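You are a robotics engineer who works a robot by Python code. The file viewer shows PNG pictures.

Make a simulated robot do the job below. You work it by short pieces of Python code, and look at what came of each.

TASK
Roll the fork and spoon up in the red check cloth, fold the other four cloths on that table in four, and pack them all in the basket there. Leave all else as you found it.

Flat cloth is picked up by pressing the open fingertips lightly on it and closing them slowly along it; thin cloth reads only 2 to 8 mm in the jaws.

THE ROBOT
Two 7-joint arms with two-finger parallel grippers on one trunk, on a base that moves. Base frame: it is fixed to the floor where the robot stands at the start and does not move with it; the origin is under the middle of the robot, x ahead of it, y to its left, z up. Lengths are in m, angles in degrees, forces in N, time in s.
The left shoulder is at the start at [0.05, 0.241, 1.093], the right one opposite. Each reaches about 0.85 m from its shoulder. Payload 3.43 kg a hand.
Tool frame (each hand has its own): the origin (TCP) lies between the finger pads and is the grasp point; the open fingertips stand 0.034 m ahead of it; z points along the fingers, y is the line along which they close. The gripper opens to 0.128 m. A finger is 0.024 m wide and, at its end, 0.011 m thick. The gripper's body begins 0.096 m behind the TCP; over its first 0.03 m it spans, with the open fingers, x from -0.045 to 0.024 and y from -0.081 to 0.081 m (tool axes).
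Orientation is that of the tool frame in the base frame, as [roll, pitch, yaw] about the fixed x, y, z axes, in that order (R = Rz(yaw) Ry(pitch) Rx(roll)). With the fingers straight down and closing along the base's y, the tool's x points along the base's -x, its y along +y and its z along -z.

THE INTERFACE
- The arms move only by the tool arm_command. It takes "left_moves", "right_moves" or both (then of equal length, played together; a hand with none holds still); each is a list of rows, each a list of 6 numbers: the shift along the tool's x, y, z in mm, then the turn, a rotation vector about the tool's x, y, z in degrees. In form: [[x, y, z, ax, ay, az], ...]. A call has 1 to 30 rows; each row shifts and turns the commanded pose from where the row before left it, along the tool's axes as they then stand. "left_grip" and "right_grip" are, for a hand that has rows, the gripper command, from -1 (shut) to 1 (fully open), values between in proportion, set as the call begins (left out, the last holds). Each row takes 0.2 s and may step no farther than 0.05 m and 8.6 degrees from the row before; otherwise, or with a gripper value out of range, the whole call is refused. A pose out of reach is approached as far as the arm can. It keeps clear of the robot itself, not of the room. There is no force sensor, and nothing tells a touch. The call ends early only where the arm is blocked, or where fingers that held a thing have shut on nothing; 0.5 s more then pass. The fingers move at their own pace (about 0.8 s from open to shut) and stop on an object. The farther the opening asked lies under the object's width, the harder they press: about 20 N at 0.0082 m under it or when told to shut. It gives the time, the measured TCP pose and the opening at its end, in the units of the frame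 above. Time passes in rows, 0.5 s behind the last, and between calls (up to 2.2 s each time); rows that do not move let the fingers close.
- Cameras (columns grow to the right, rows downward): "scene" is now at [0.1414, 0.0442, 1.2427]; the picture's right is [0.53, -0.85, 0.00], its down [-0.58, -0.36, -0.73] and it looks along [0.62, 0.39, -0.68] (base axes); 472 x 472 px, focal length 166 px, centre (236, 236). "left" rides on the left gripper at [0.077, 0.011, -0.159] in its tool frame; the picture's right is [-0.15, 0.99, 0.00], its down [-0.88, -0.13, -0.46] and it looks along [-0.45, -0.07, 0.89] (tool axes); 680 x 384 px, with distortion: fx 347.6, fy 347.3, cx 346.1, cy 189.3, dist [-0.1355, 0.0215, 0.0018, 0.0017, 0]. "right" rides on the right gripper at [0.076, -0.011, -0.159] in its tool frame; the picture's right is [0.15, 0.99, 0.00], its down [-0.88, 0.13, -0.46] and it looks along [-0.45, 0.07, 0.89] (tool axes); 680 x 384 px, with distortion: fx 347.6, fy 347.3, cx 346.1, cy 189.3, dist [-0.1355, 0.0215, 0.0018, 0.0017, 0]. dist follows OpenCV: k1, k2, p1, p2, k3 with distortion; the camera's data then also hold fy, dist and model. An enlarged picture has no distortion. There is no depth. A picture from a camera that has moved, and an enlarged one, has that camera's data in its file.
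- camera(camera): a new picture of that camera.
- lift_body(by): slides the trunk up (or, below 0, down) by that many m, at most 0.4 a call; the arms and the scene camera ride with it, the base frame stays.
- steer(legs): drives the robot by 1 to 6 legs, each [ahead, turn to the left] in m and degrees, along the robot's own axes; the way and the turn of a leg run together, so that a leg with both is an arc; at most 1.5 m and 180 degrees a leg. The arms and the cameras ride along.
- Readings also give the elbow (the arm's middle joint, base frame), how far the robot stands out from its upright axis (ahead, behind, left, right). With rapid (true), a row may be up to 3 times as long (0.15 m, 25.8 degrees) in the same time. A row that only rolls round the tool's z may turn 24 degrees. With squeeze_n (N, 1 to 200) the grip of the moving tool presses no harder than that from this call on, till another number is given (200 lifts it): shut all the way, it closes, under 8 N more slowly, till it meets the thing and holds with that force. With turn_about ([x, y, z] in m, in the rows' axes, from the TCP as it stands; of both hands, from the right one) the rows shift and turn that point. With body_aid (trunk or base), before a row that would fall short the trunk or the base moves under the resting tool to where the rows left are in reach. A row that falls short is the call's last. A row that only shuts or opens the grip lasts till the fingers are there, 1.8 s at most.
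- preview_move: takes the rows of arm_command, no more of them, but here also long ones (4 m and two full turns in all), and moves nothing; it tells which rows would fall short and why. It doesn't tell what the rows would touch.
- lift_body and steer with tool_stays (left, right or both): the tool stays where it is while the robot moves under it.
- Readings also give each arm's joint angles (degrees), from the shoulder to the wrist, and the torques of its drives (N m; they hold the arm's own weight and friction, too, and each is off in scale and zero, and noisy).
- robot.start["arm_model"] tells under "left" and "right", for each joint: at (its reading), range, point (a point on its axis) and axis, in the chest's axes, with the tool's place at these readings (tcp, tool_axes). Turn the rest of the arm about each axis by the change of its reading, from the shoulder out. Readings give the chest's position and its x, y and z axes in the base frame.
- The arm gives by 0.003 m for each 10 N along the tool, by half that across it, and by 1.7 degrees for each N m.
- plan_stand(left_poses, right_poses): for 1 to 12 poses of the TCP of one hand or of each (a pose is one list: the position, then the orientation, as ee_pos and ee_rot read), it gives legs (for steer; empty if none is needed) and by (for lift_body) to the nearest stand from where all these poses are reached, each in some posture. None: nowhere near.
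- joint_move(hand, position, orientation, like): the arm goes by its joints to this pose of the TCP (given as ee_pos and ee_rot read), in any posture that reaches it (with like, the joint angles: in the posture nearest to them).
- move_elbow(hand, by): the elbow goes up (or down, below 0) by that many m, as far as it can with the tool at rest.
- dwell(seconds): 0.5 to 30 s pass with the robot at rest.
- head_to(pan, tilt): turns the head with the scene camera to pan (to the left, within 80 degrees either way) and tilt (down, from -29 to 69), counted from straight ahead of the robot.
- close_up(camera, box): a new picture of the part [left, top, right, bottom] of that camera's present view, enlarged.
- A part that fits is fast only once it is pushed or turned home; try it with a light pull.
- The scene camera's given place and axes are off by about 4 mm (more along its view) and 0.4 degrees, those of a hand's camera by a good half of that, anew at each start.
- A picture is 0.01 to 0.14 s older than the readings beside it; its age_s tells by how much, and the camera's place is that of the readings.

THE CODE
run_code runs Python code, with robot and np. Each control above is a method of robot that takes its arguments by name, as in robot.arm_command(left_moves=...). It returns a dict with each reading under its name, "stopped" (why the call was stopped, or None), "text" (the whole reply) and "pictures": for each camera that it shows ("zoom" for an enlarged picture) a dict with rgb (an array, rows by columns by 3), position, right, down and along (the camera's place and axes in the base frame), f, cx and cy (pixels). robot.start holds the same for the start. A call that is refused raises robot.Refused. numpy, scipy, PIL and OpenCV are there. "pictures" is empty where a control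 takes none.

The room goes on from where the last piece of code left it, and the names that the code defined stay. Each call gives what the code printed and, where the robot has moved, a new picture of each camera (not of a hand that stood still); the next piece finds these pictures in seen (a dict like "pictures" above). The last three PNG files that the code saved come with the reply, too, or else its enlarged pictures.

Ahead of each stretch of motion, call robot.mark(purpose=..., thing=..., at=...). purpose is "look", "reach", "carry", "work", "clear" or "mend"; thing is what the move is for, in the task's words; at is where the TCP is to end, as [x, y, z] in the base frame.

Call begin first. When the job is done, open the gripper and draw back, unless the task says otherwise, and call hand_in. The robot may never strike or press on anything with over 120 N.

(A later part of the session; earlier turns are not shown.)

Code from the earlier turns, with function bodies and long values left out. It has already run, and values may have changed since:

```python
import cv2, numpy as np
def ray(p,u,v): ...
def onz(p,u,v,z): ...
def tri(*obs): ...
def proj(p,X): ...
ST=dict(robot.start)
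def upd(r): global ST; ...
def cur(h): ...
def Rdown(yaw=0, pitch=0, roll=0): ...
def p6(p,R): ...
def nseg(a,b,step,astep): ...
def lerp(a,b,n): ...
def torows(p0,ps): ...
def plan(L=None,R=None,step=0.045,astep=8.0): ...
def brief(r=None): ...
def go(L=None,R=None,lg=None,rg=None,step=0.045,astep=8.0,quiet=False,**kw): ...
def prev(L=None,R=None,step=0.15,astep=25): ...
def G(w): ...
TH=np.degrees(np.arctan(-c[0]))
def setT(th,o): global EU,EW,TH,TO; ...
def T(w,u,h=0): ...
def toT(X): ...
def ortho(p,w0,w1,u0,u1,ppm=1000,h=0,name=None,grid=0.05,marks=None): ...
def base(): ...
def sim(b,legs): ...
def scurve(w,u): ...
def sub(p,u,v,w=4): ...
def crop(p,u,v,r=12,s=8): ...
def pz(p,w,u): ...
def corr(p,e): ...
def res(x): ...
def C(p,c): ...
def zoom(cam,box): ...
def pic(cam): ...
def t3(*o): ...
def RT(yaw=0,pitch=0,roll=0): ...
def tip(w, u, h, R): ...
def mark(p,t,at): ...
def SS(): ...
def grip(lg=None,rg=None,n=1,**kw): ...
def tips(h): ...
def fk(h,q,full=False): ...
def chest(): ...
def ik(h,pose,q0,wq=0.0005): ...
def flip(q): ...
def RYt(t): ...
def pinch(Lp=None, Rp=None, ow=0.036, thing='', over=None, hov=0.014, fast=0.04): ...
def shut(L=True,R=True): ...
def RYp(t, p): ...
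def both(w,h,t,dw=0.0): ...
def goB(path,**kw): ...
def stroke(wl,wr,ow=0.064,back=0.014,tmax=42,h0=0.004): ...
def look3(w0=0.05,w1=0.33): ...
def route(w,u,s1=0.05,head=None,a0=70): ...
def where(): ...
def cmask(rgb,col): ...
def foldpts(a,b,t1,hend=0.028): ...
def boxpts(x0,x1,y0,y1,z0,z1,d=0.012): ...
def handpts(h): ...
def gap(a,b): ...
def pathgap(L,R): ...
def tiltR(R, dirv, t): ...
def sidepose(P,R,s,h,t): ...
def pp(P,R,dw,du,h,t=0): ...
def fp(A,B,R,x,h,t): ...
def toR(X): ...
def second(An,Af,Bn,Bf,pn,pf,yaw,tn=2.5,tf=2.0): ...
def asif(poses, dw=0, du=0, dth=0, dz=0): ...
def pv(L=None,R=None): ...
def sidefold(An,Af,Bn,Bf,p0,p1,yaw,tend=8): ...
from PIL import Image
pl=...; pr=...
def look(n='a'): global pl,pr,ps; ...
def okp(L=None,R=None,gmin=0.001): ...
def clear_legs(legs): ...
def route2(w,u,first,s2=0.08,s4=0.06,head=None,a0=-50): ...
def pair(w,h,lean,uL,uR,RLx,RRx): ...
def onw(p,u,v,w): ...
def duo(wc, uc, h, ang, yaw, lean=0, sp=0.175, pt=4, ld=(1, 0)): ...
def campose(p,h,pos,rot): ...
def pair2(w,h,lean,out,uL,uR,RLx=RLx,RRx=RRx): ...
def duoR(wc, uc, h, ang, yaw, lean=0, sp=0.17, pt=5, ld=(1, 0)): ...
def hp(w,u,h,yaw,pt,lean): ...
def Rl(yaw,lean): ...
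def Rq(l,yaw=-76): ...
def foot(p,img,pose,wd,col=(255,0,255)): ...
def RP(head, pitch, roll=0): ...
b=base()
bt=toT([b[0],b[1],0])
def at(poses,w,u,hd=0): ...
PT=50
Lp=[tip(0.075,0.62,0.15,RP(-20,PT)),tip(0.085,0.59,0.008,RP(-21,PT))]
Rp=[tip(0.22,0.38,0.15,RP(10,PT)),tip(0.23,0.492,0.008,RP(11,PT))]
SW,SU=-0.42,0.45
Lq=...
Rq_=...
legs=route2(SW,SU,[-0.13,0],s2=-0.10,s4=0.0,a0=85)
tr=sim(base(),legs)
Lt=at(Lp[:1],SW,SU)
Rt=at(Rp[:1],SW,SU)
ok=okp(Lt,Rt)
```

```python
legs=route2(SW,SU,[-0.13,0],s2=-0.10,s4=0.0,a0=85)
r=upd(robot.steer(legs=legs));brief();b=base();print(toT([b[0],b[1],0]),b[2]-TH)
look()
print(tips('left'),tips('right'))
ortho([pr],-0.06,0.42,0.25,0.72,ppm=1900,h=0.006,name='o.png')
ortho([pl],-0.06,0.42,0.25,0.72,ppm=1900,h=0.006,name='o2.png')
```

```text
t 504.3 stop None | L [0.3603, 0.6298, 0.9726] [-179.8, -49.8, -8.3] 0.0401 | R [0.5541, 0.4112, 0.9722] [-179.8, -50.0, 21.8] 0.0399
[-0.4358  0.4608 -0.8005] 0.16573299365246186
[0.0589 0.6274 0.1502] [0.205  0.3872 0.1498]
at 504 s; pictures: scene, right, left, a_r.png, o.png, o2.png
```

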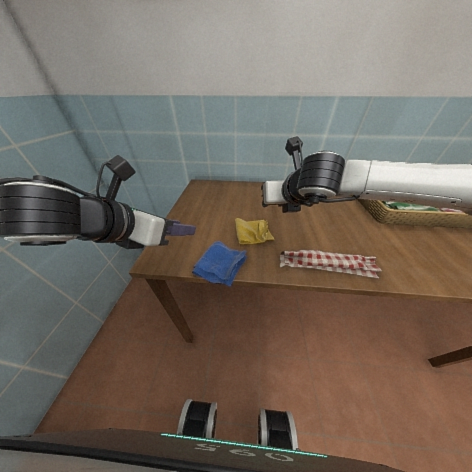

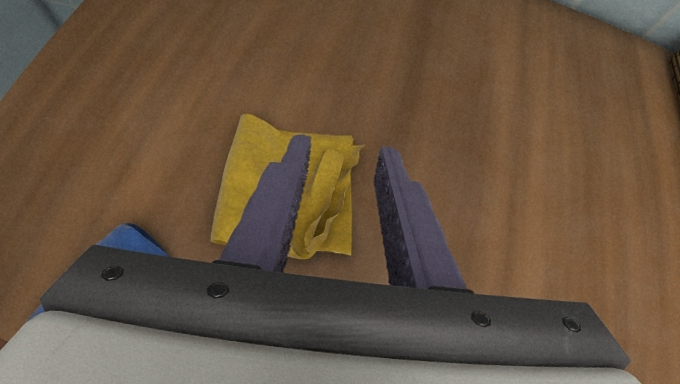

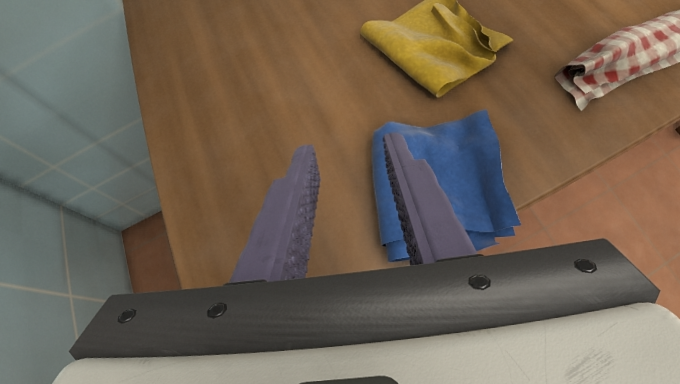

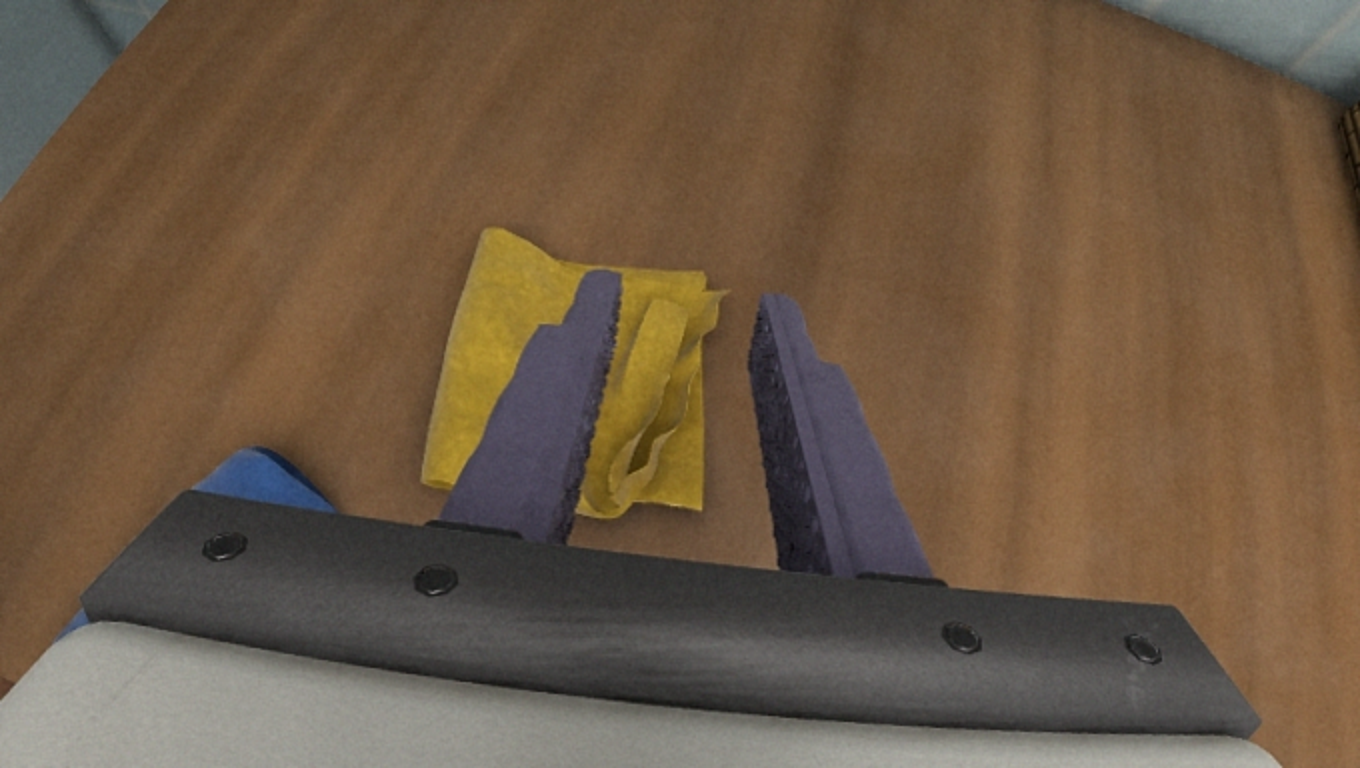

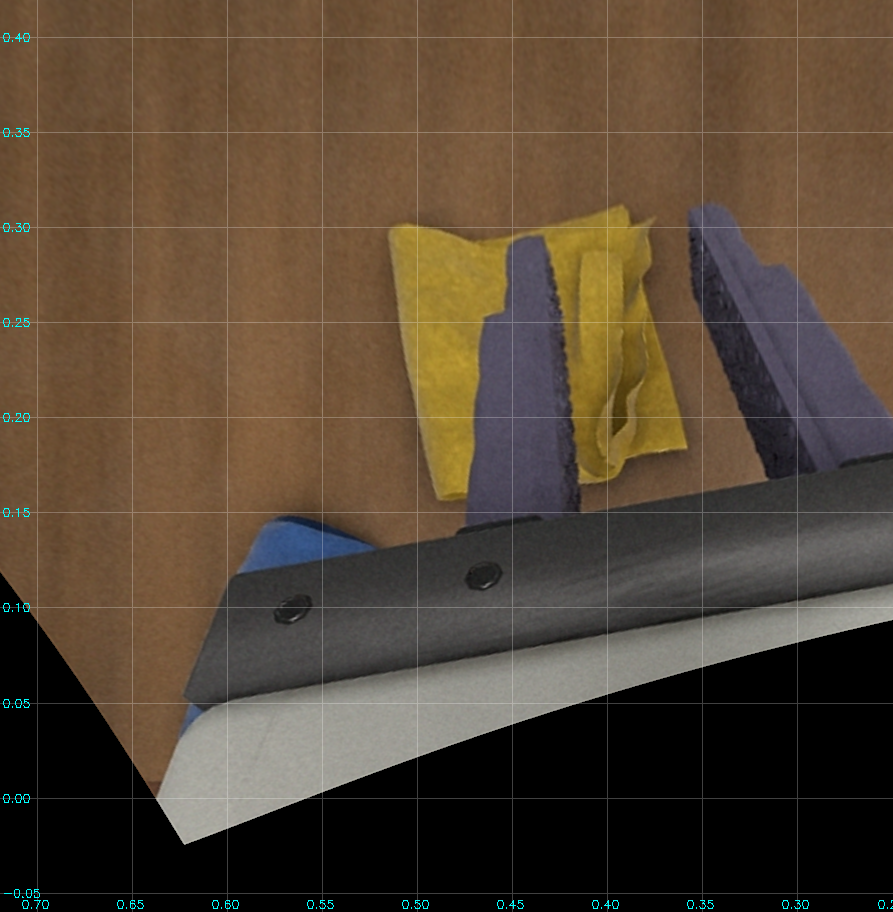

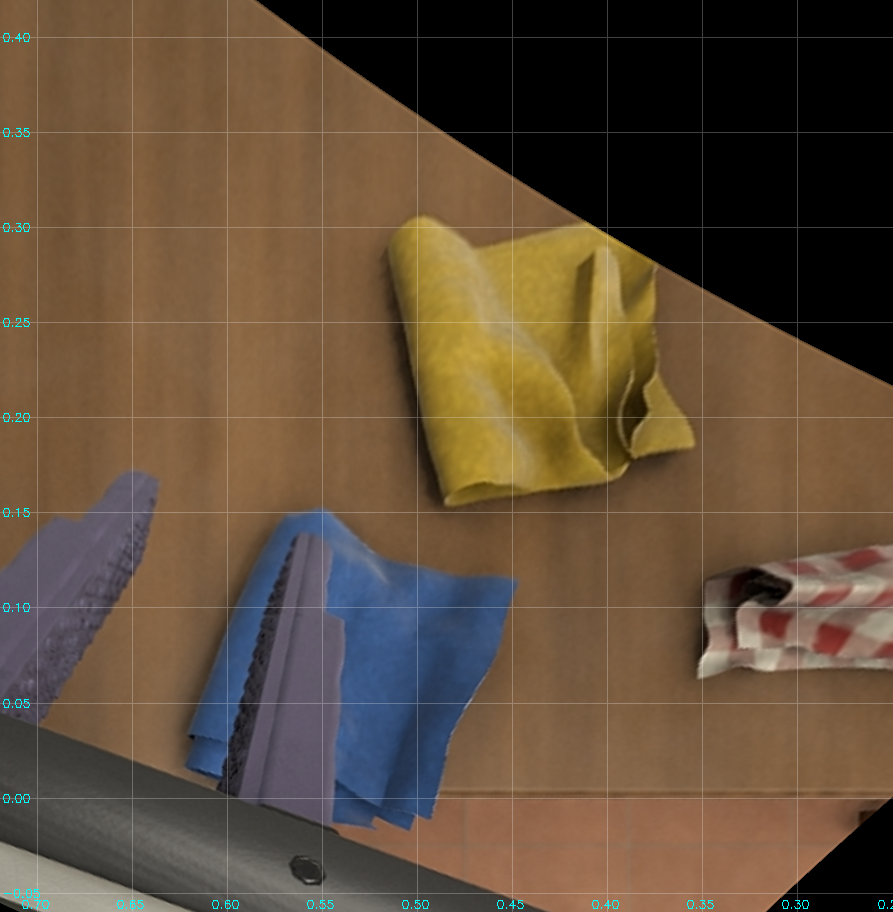

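```python
Lp=[tip(0.083,0.592,0.04,RP(-20,PT,3)),tip(0.087,0.589,0.0085,RP(-20,PT,3))]
Rp=[tip(0.232,0.488,0.04,RP(11,PT,3)),tip(0.236,0.4925,0.0085,RP(11,PT,3))]
print(okp(Lp,Rp))
print(okp(None,Rp))
```

```text
[0.036, 0.034] every row is in reach
True
[0.051, 0.052] every row is in reach
True
at 504 s; pictures: scene
```

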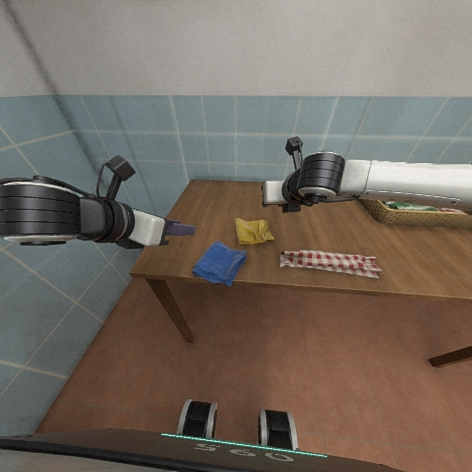

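```python
mark('reach','blue and yellow cloths',Lp[-1])
go(Lp,Rp,lg=G(0.034),rg=G(0.034),step=[0.035,0.01])
print(tips('left'),tips('right'))
look()
```

```text
t 506.3 stop None | L [0.396, 0.5986, 0.8323] [175.4, -49.9, -4.7] 0.034 | R [0.5621, 0.5212, 0.8323] [175.0, -49.8, 26.5] 0.0338
[0.0871 0.5884 0.01  ] [0.2355 0.4923 0.0099]
at 506 s; pictures: scene, right, left, a_l.png, a_r.png
```

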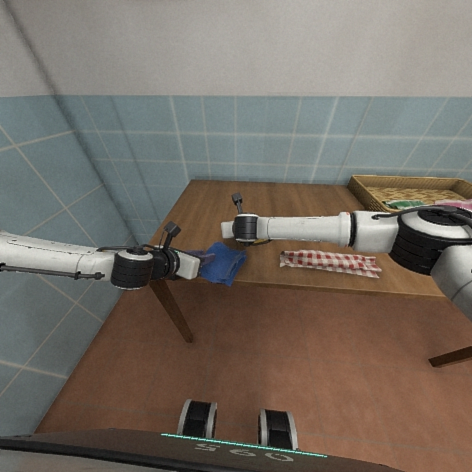

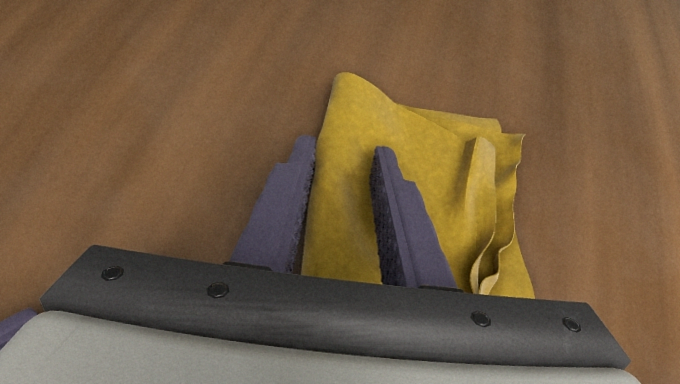

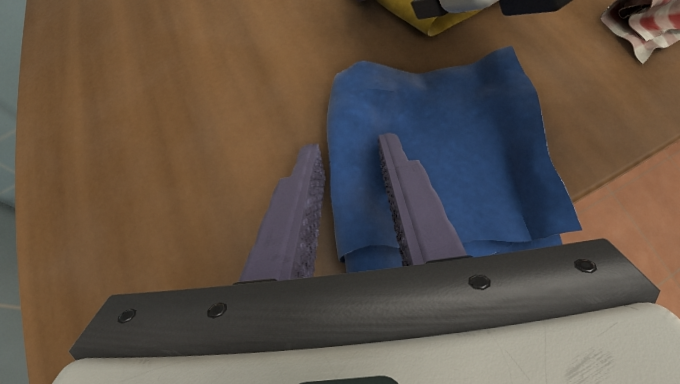

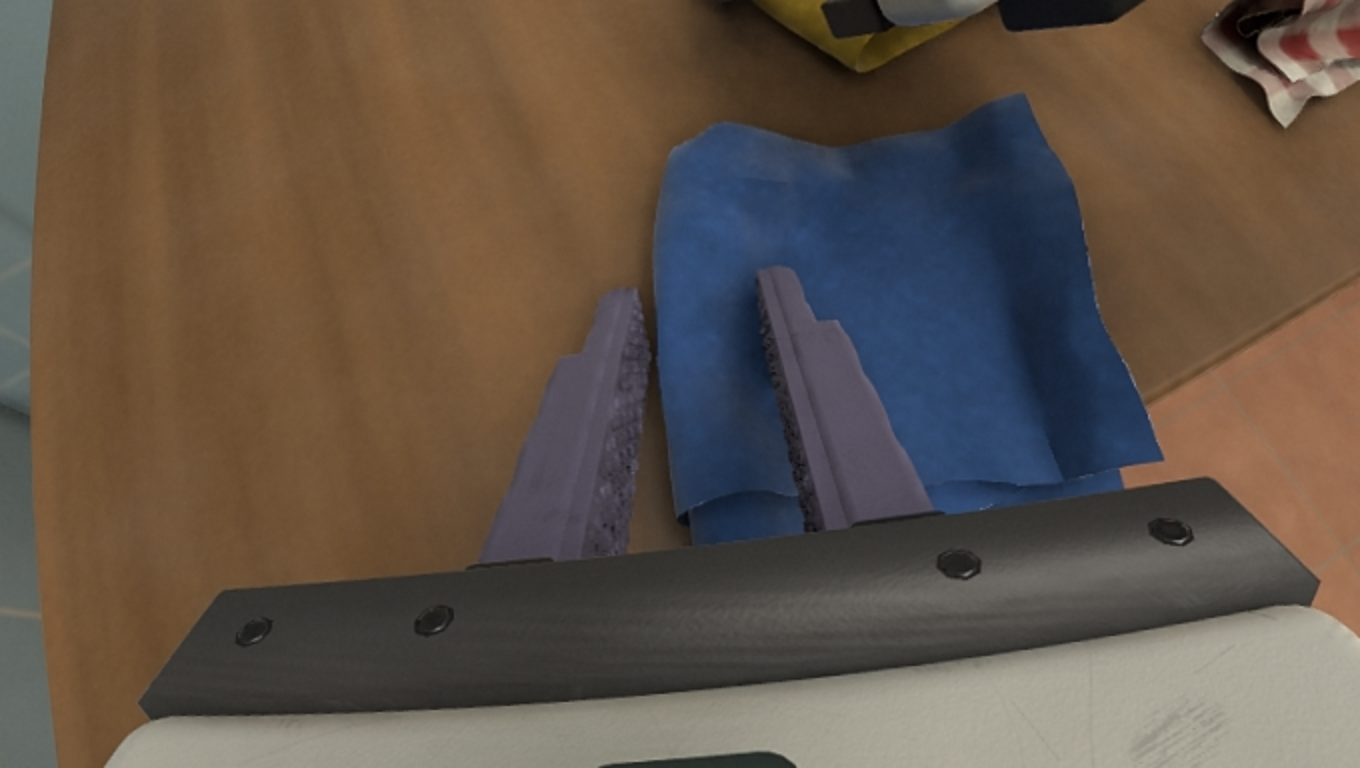

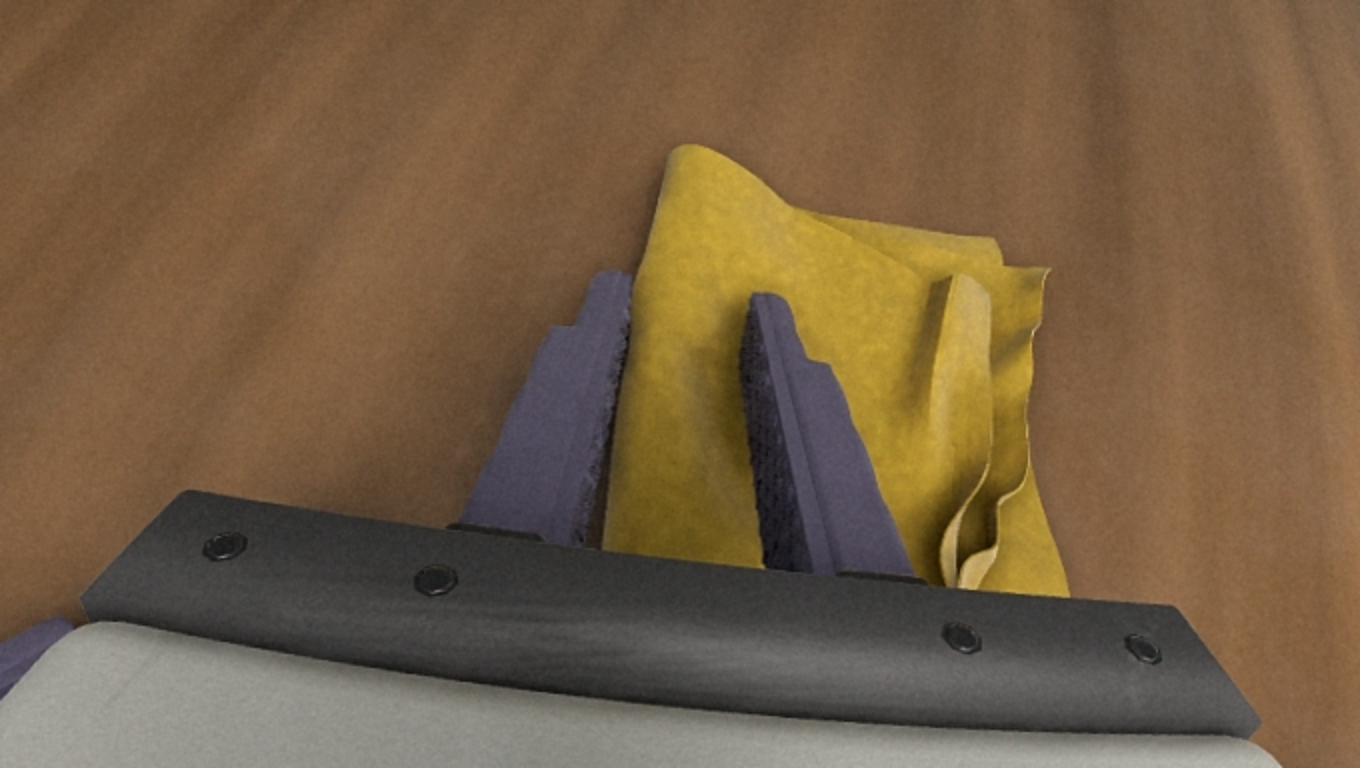

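```python
shut(); grip(-1,-1,squeeze_n=20)
print(tips('left'),tips('right'))
look()
```

```text
t 509.4 stop None | L [0.396, 0.5992, 0.8326] [174.8, -50.1, -4.3] 0.0129 | R [0.5628, 0.5208, 0.8325] [174.9, -50.3, 26.5] 0.0125
t 510.2 stop None | L [0.3958, 0.5994, 0.8327] [175.0, -50.1, -4.4] 0.0118 | R [0.563, 0.5206, 0.8326] [174.9, -49.9, 26.9] 0.0118
[0.0871 0.5891 0.0105] [0.2363 0.4916 0.0103]
at 510 s; pictures: scene, right, left, a_l.png, a_r.png
```

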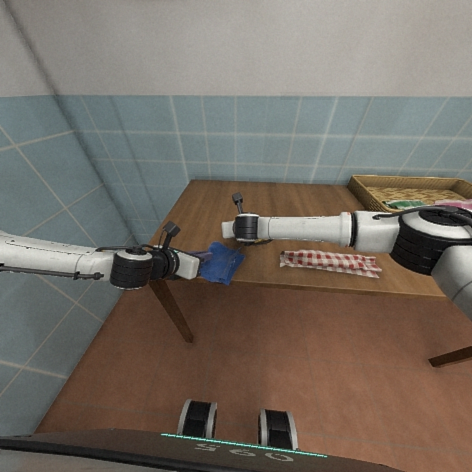

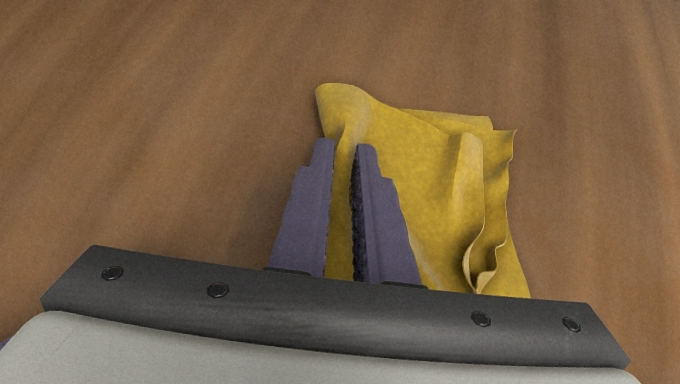

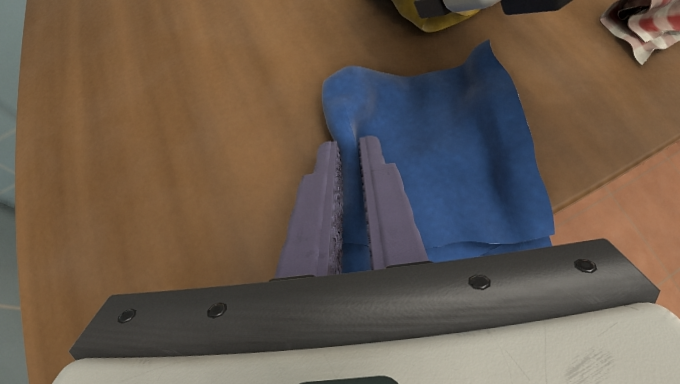

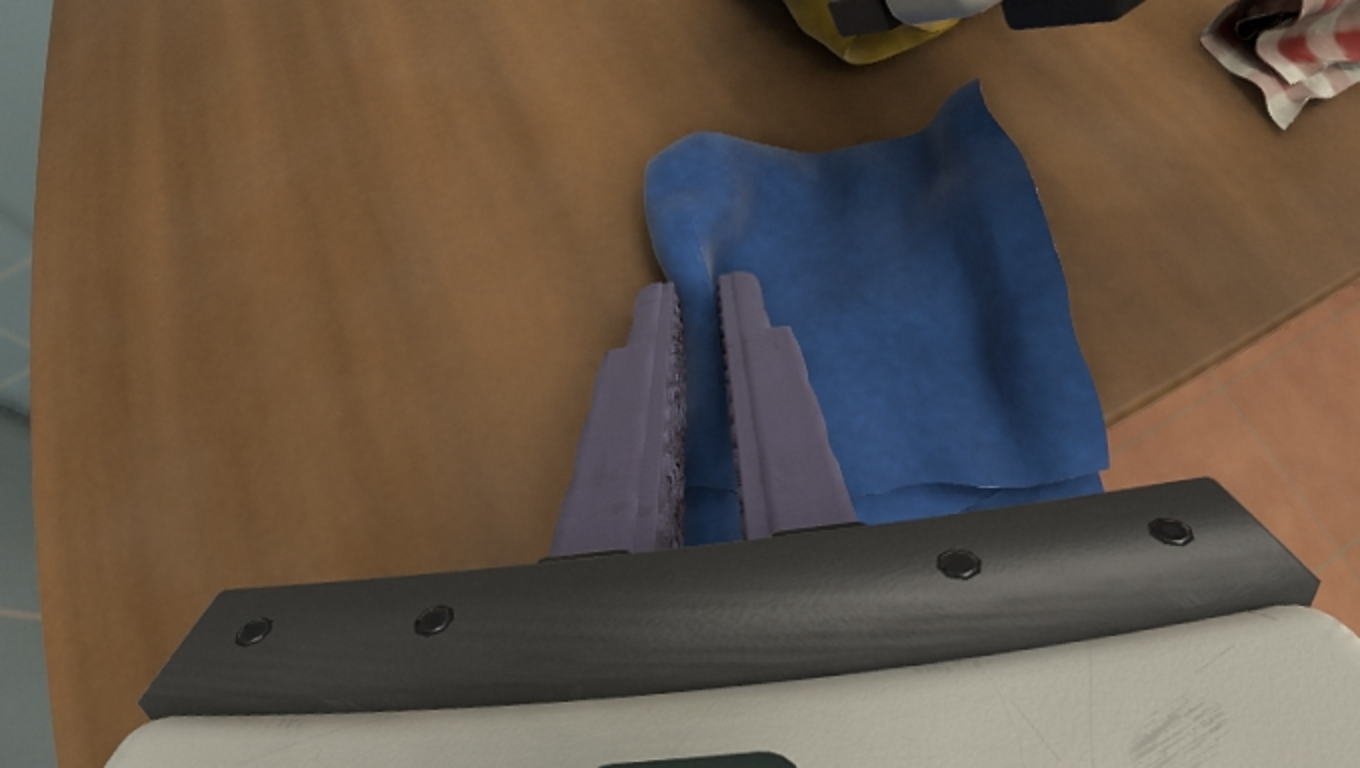

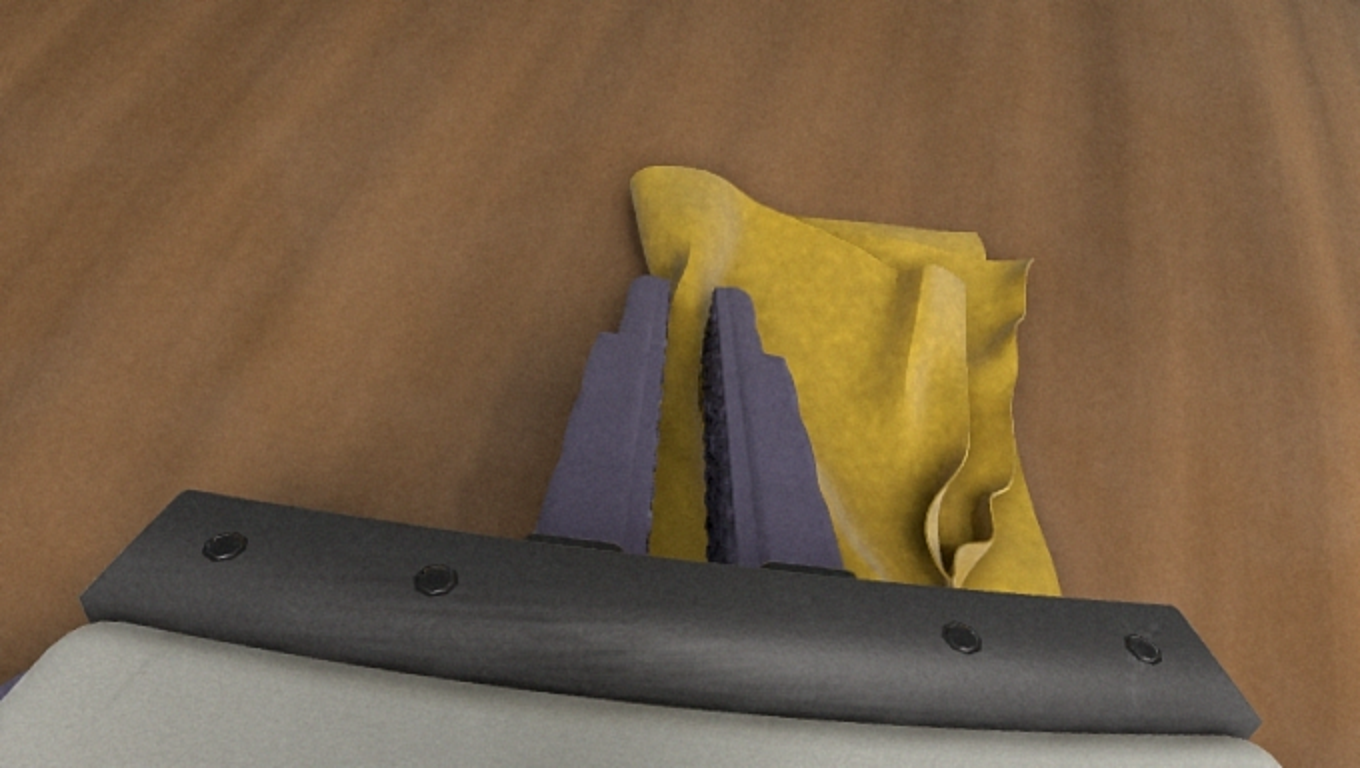

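```python
L1=[tip(0.087,0.589,0.018,RP(-20,PT,2)),tip(0.087,0.589,0.04,RP(-20,PT,0))]
R1=[tip(0.236,0.4915,0.018,RP(11,PT,2)),tip(0.236,0.488,0.04,RP(11,PT,0))]
mark('carry','blue and yellow cloths',L1[-1])
go(L1,R1,step=[0.005,0.011])
look()
z2=zoom('scene',[170,200,300,300]); Image.fromarray(z2['rgb']).save('z2.png')
```

```text
t 511.7 stop None | L [0.3953, 0.5973, 0.8607] [-179.9, -49.8, -8.3] 0.0116 | R [0.5637, 0.5163, 0.8614] [-179.3, -49.8, 22.4] 0.0118
at 512 s; pictures: scene, right, left, a_l.png, a_r.png, z2.png
```

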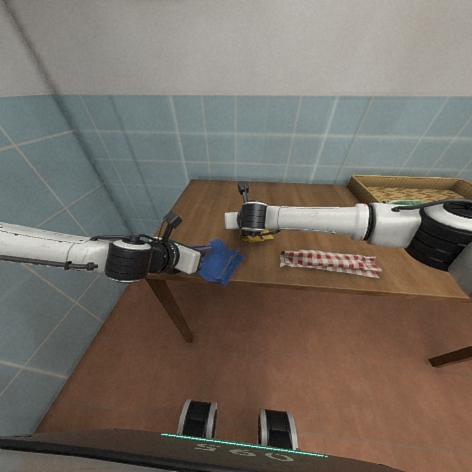

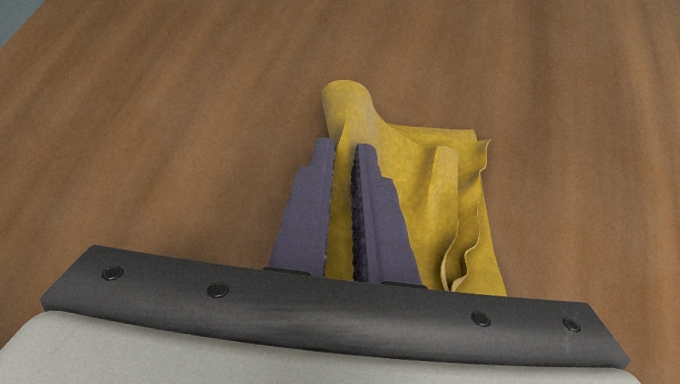

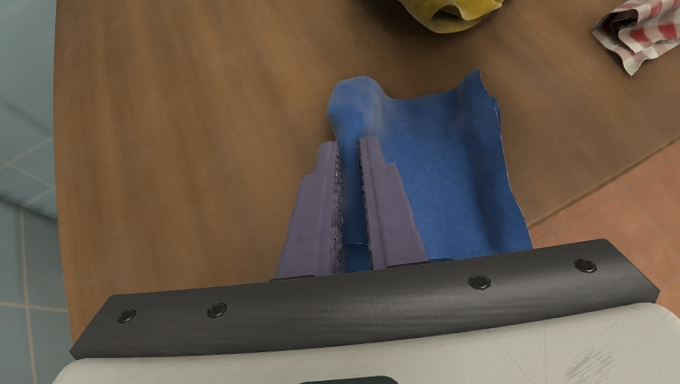

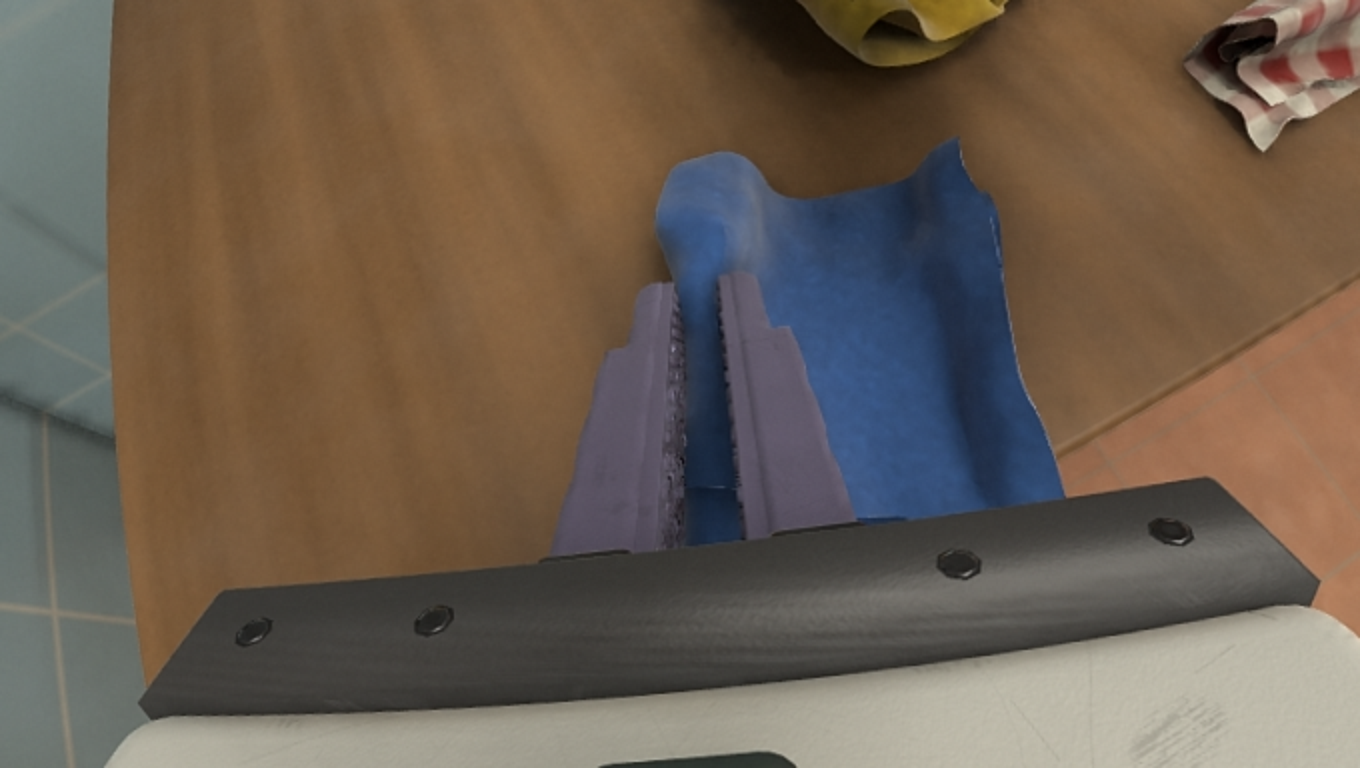

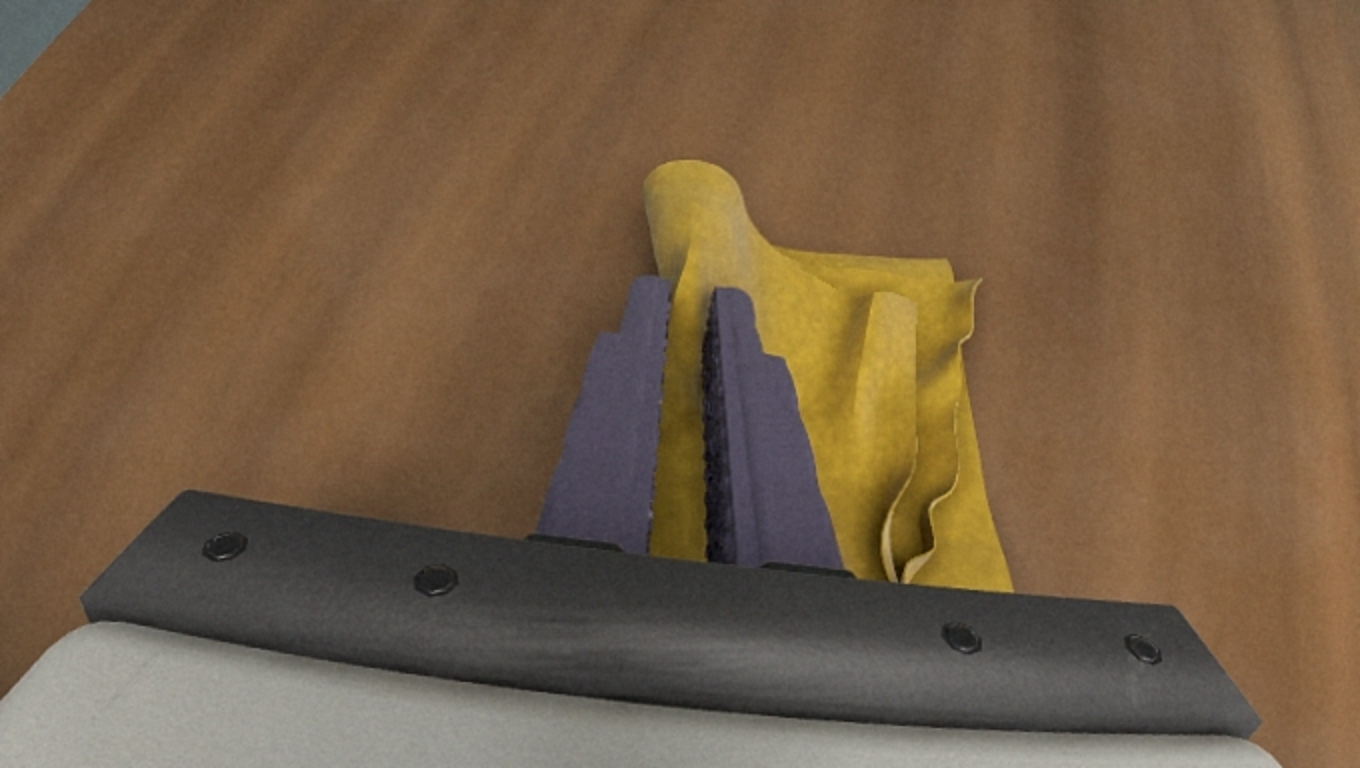

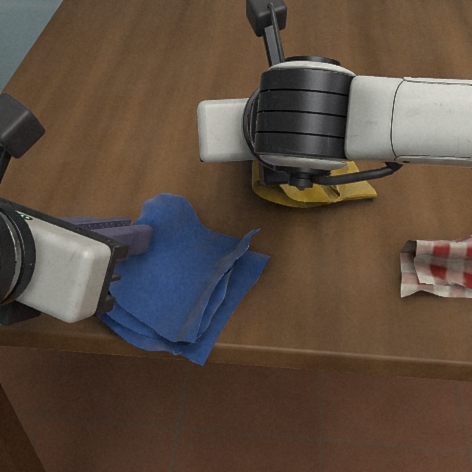

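```python
L1=[tip(0.092,0.592,0.09,RP(-17,PT)),tip(0.11,0.61,0.16,RP(-10,PT))]
R1=[tip(0.232,0.462,0.09,RP(9,PT)),tip(0.20,0.37,0.17,RP(4,PT))]
ok=okp(L1,R1)
if ok:
    mark('carry','blue and yellow cloths',L1[-1])
    go(L1,R1,step=[0.015,0.022])
    look()
    z2=zoom('scene',[150,170,310,300]); Image.fromarray(z2['rgb']).resize((944,944),Image.BICUBIC).save('z2.png')
```

```text
[0.042, 0.063] every row is in reach
t 514.2 stop None | L [0.4134, 0.6189, 0.9823] [-179.9, -49.9, 1.6] 0.0116 | R [0.5509, 0.3957, 0.9916] [179.7, -50.2, 15.8] 0.0116
at 515 s; pictures: scene, right, left, a_l.png, a_r.png, z2.png
```

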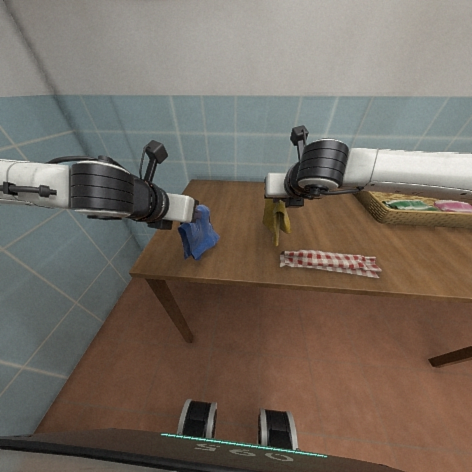

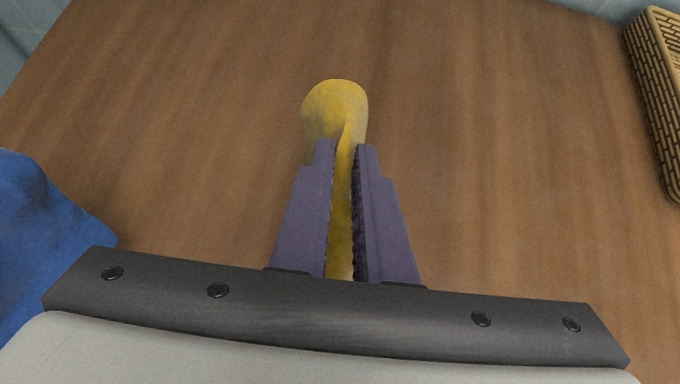

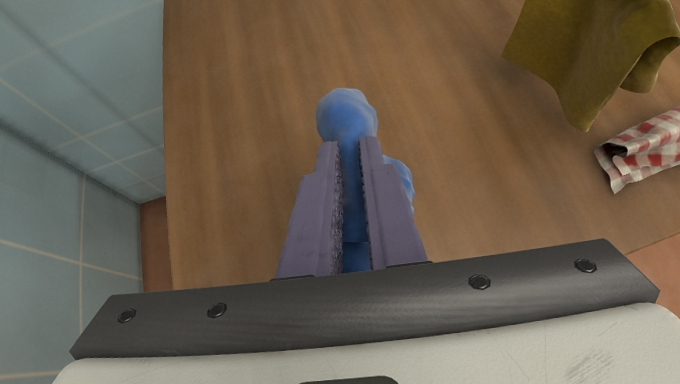

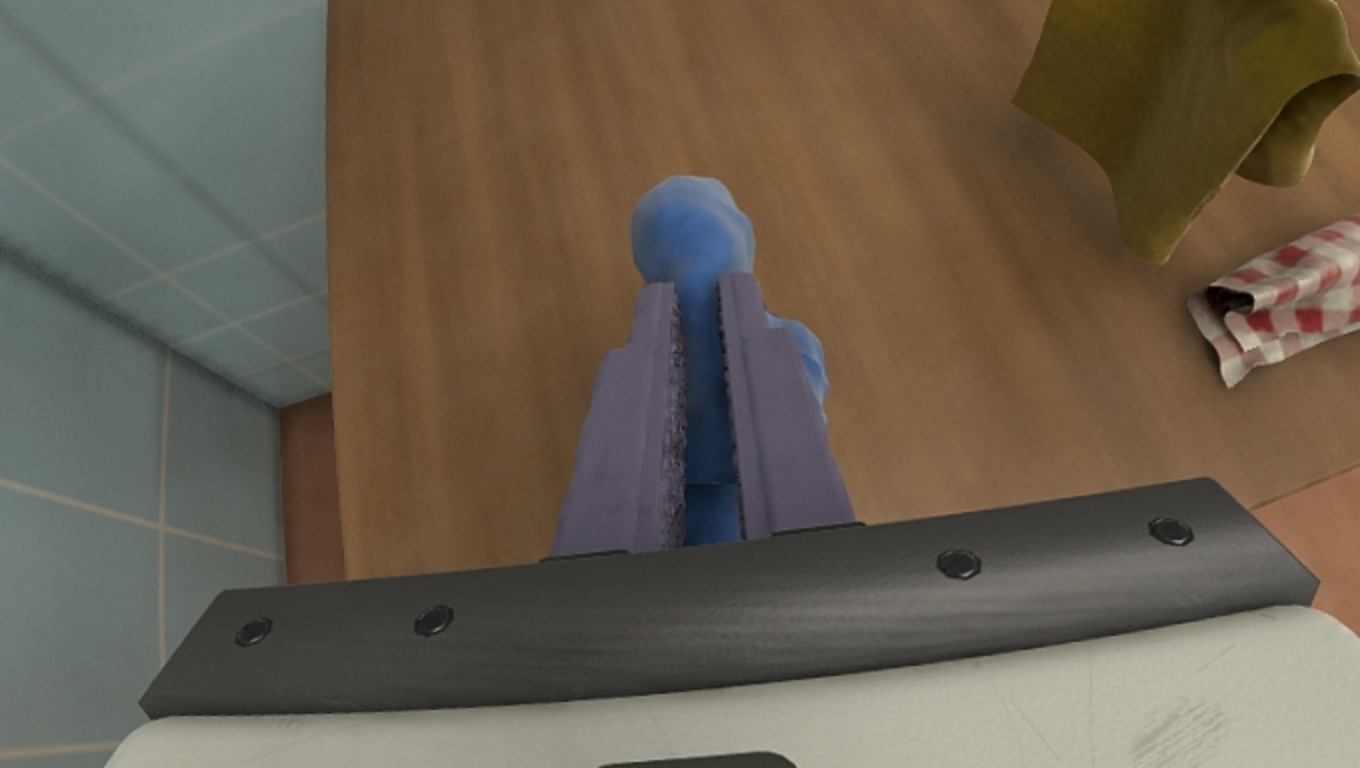

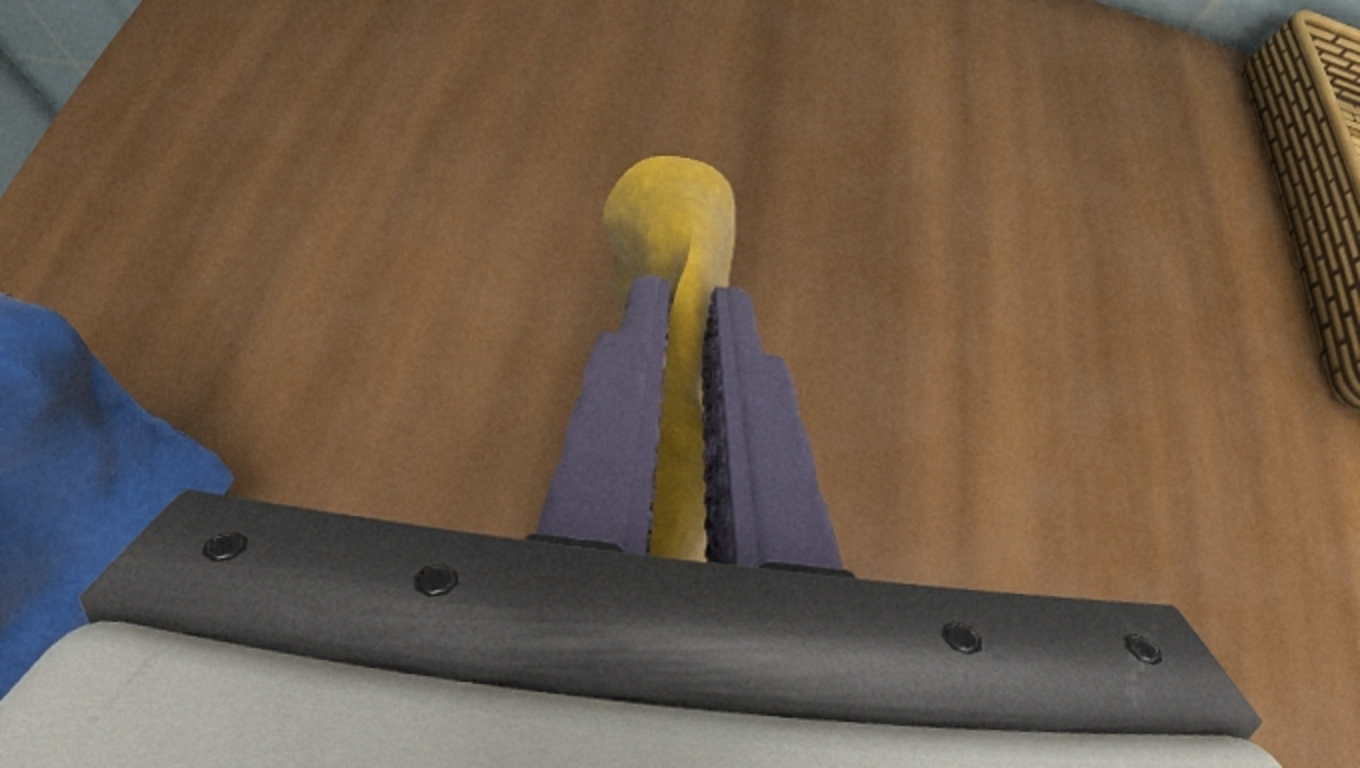

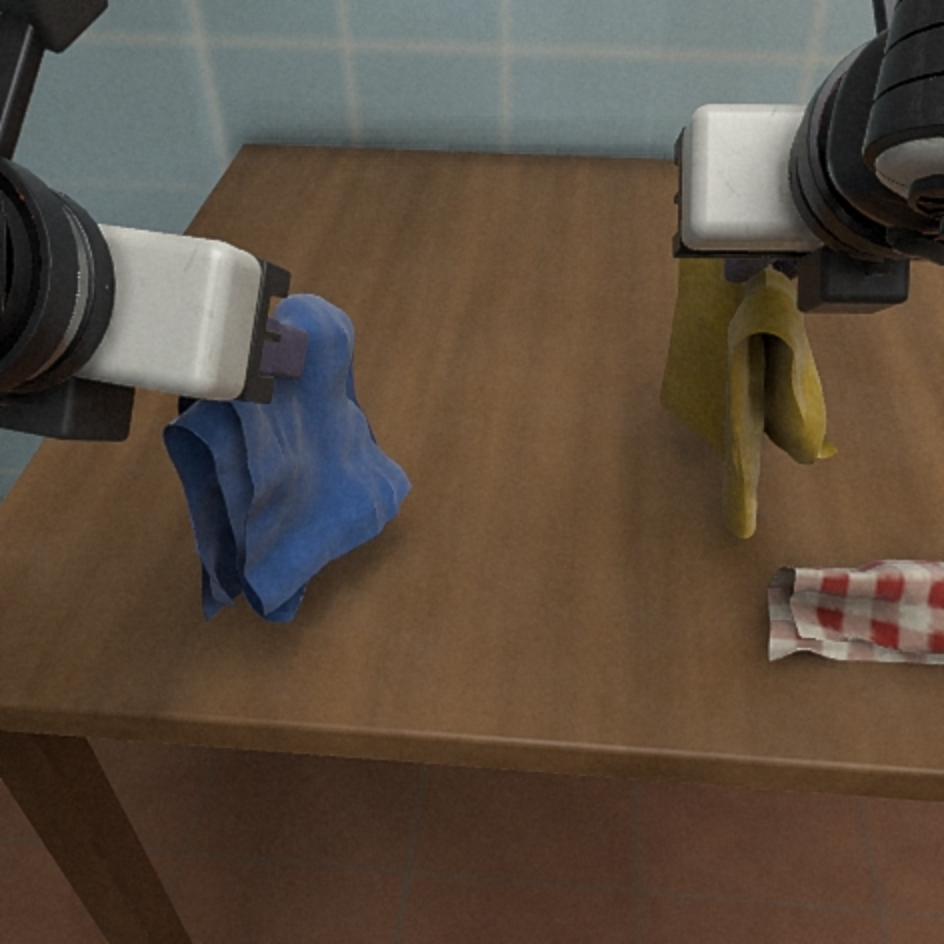

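```python
z2=zoom('scene',[245,190,310,255]); Image.fromarray(z2['rgb']).resize((944,944),Image.BICUBIC).save('z2.png')
z=zoom('left',[480,0,680,150]); Image.fromarray(np.clip(z['rgb']*1.6,0,255).astype(np.uint8)).resize((1360,768),Image.BICUBIC).save('z.png')
z3=zoom('scene',[165,195,235,265]); Image.fromarray(z3['rgb']).resize((944,944),Image.BICUBIC).save('z3.png')
```

```text
at 517 s; pictures: z2.png, z.png, z3.png
```

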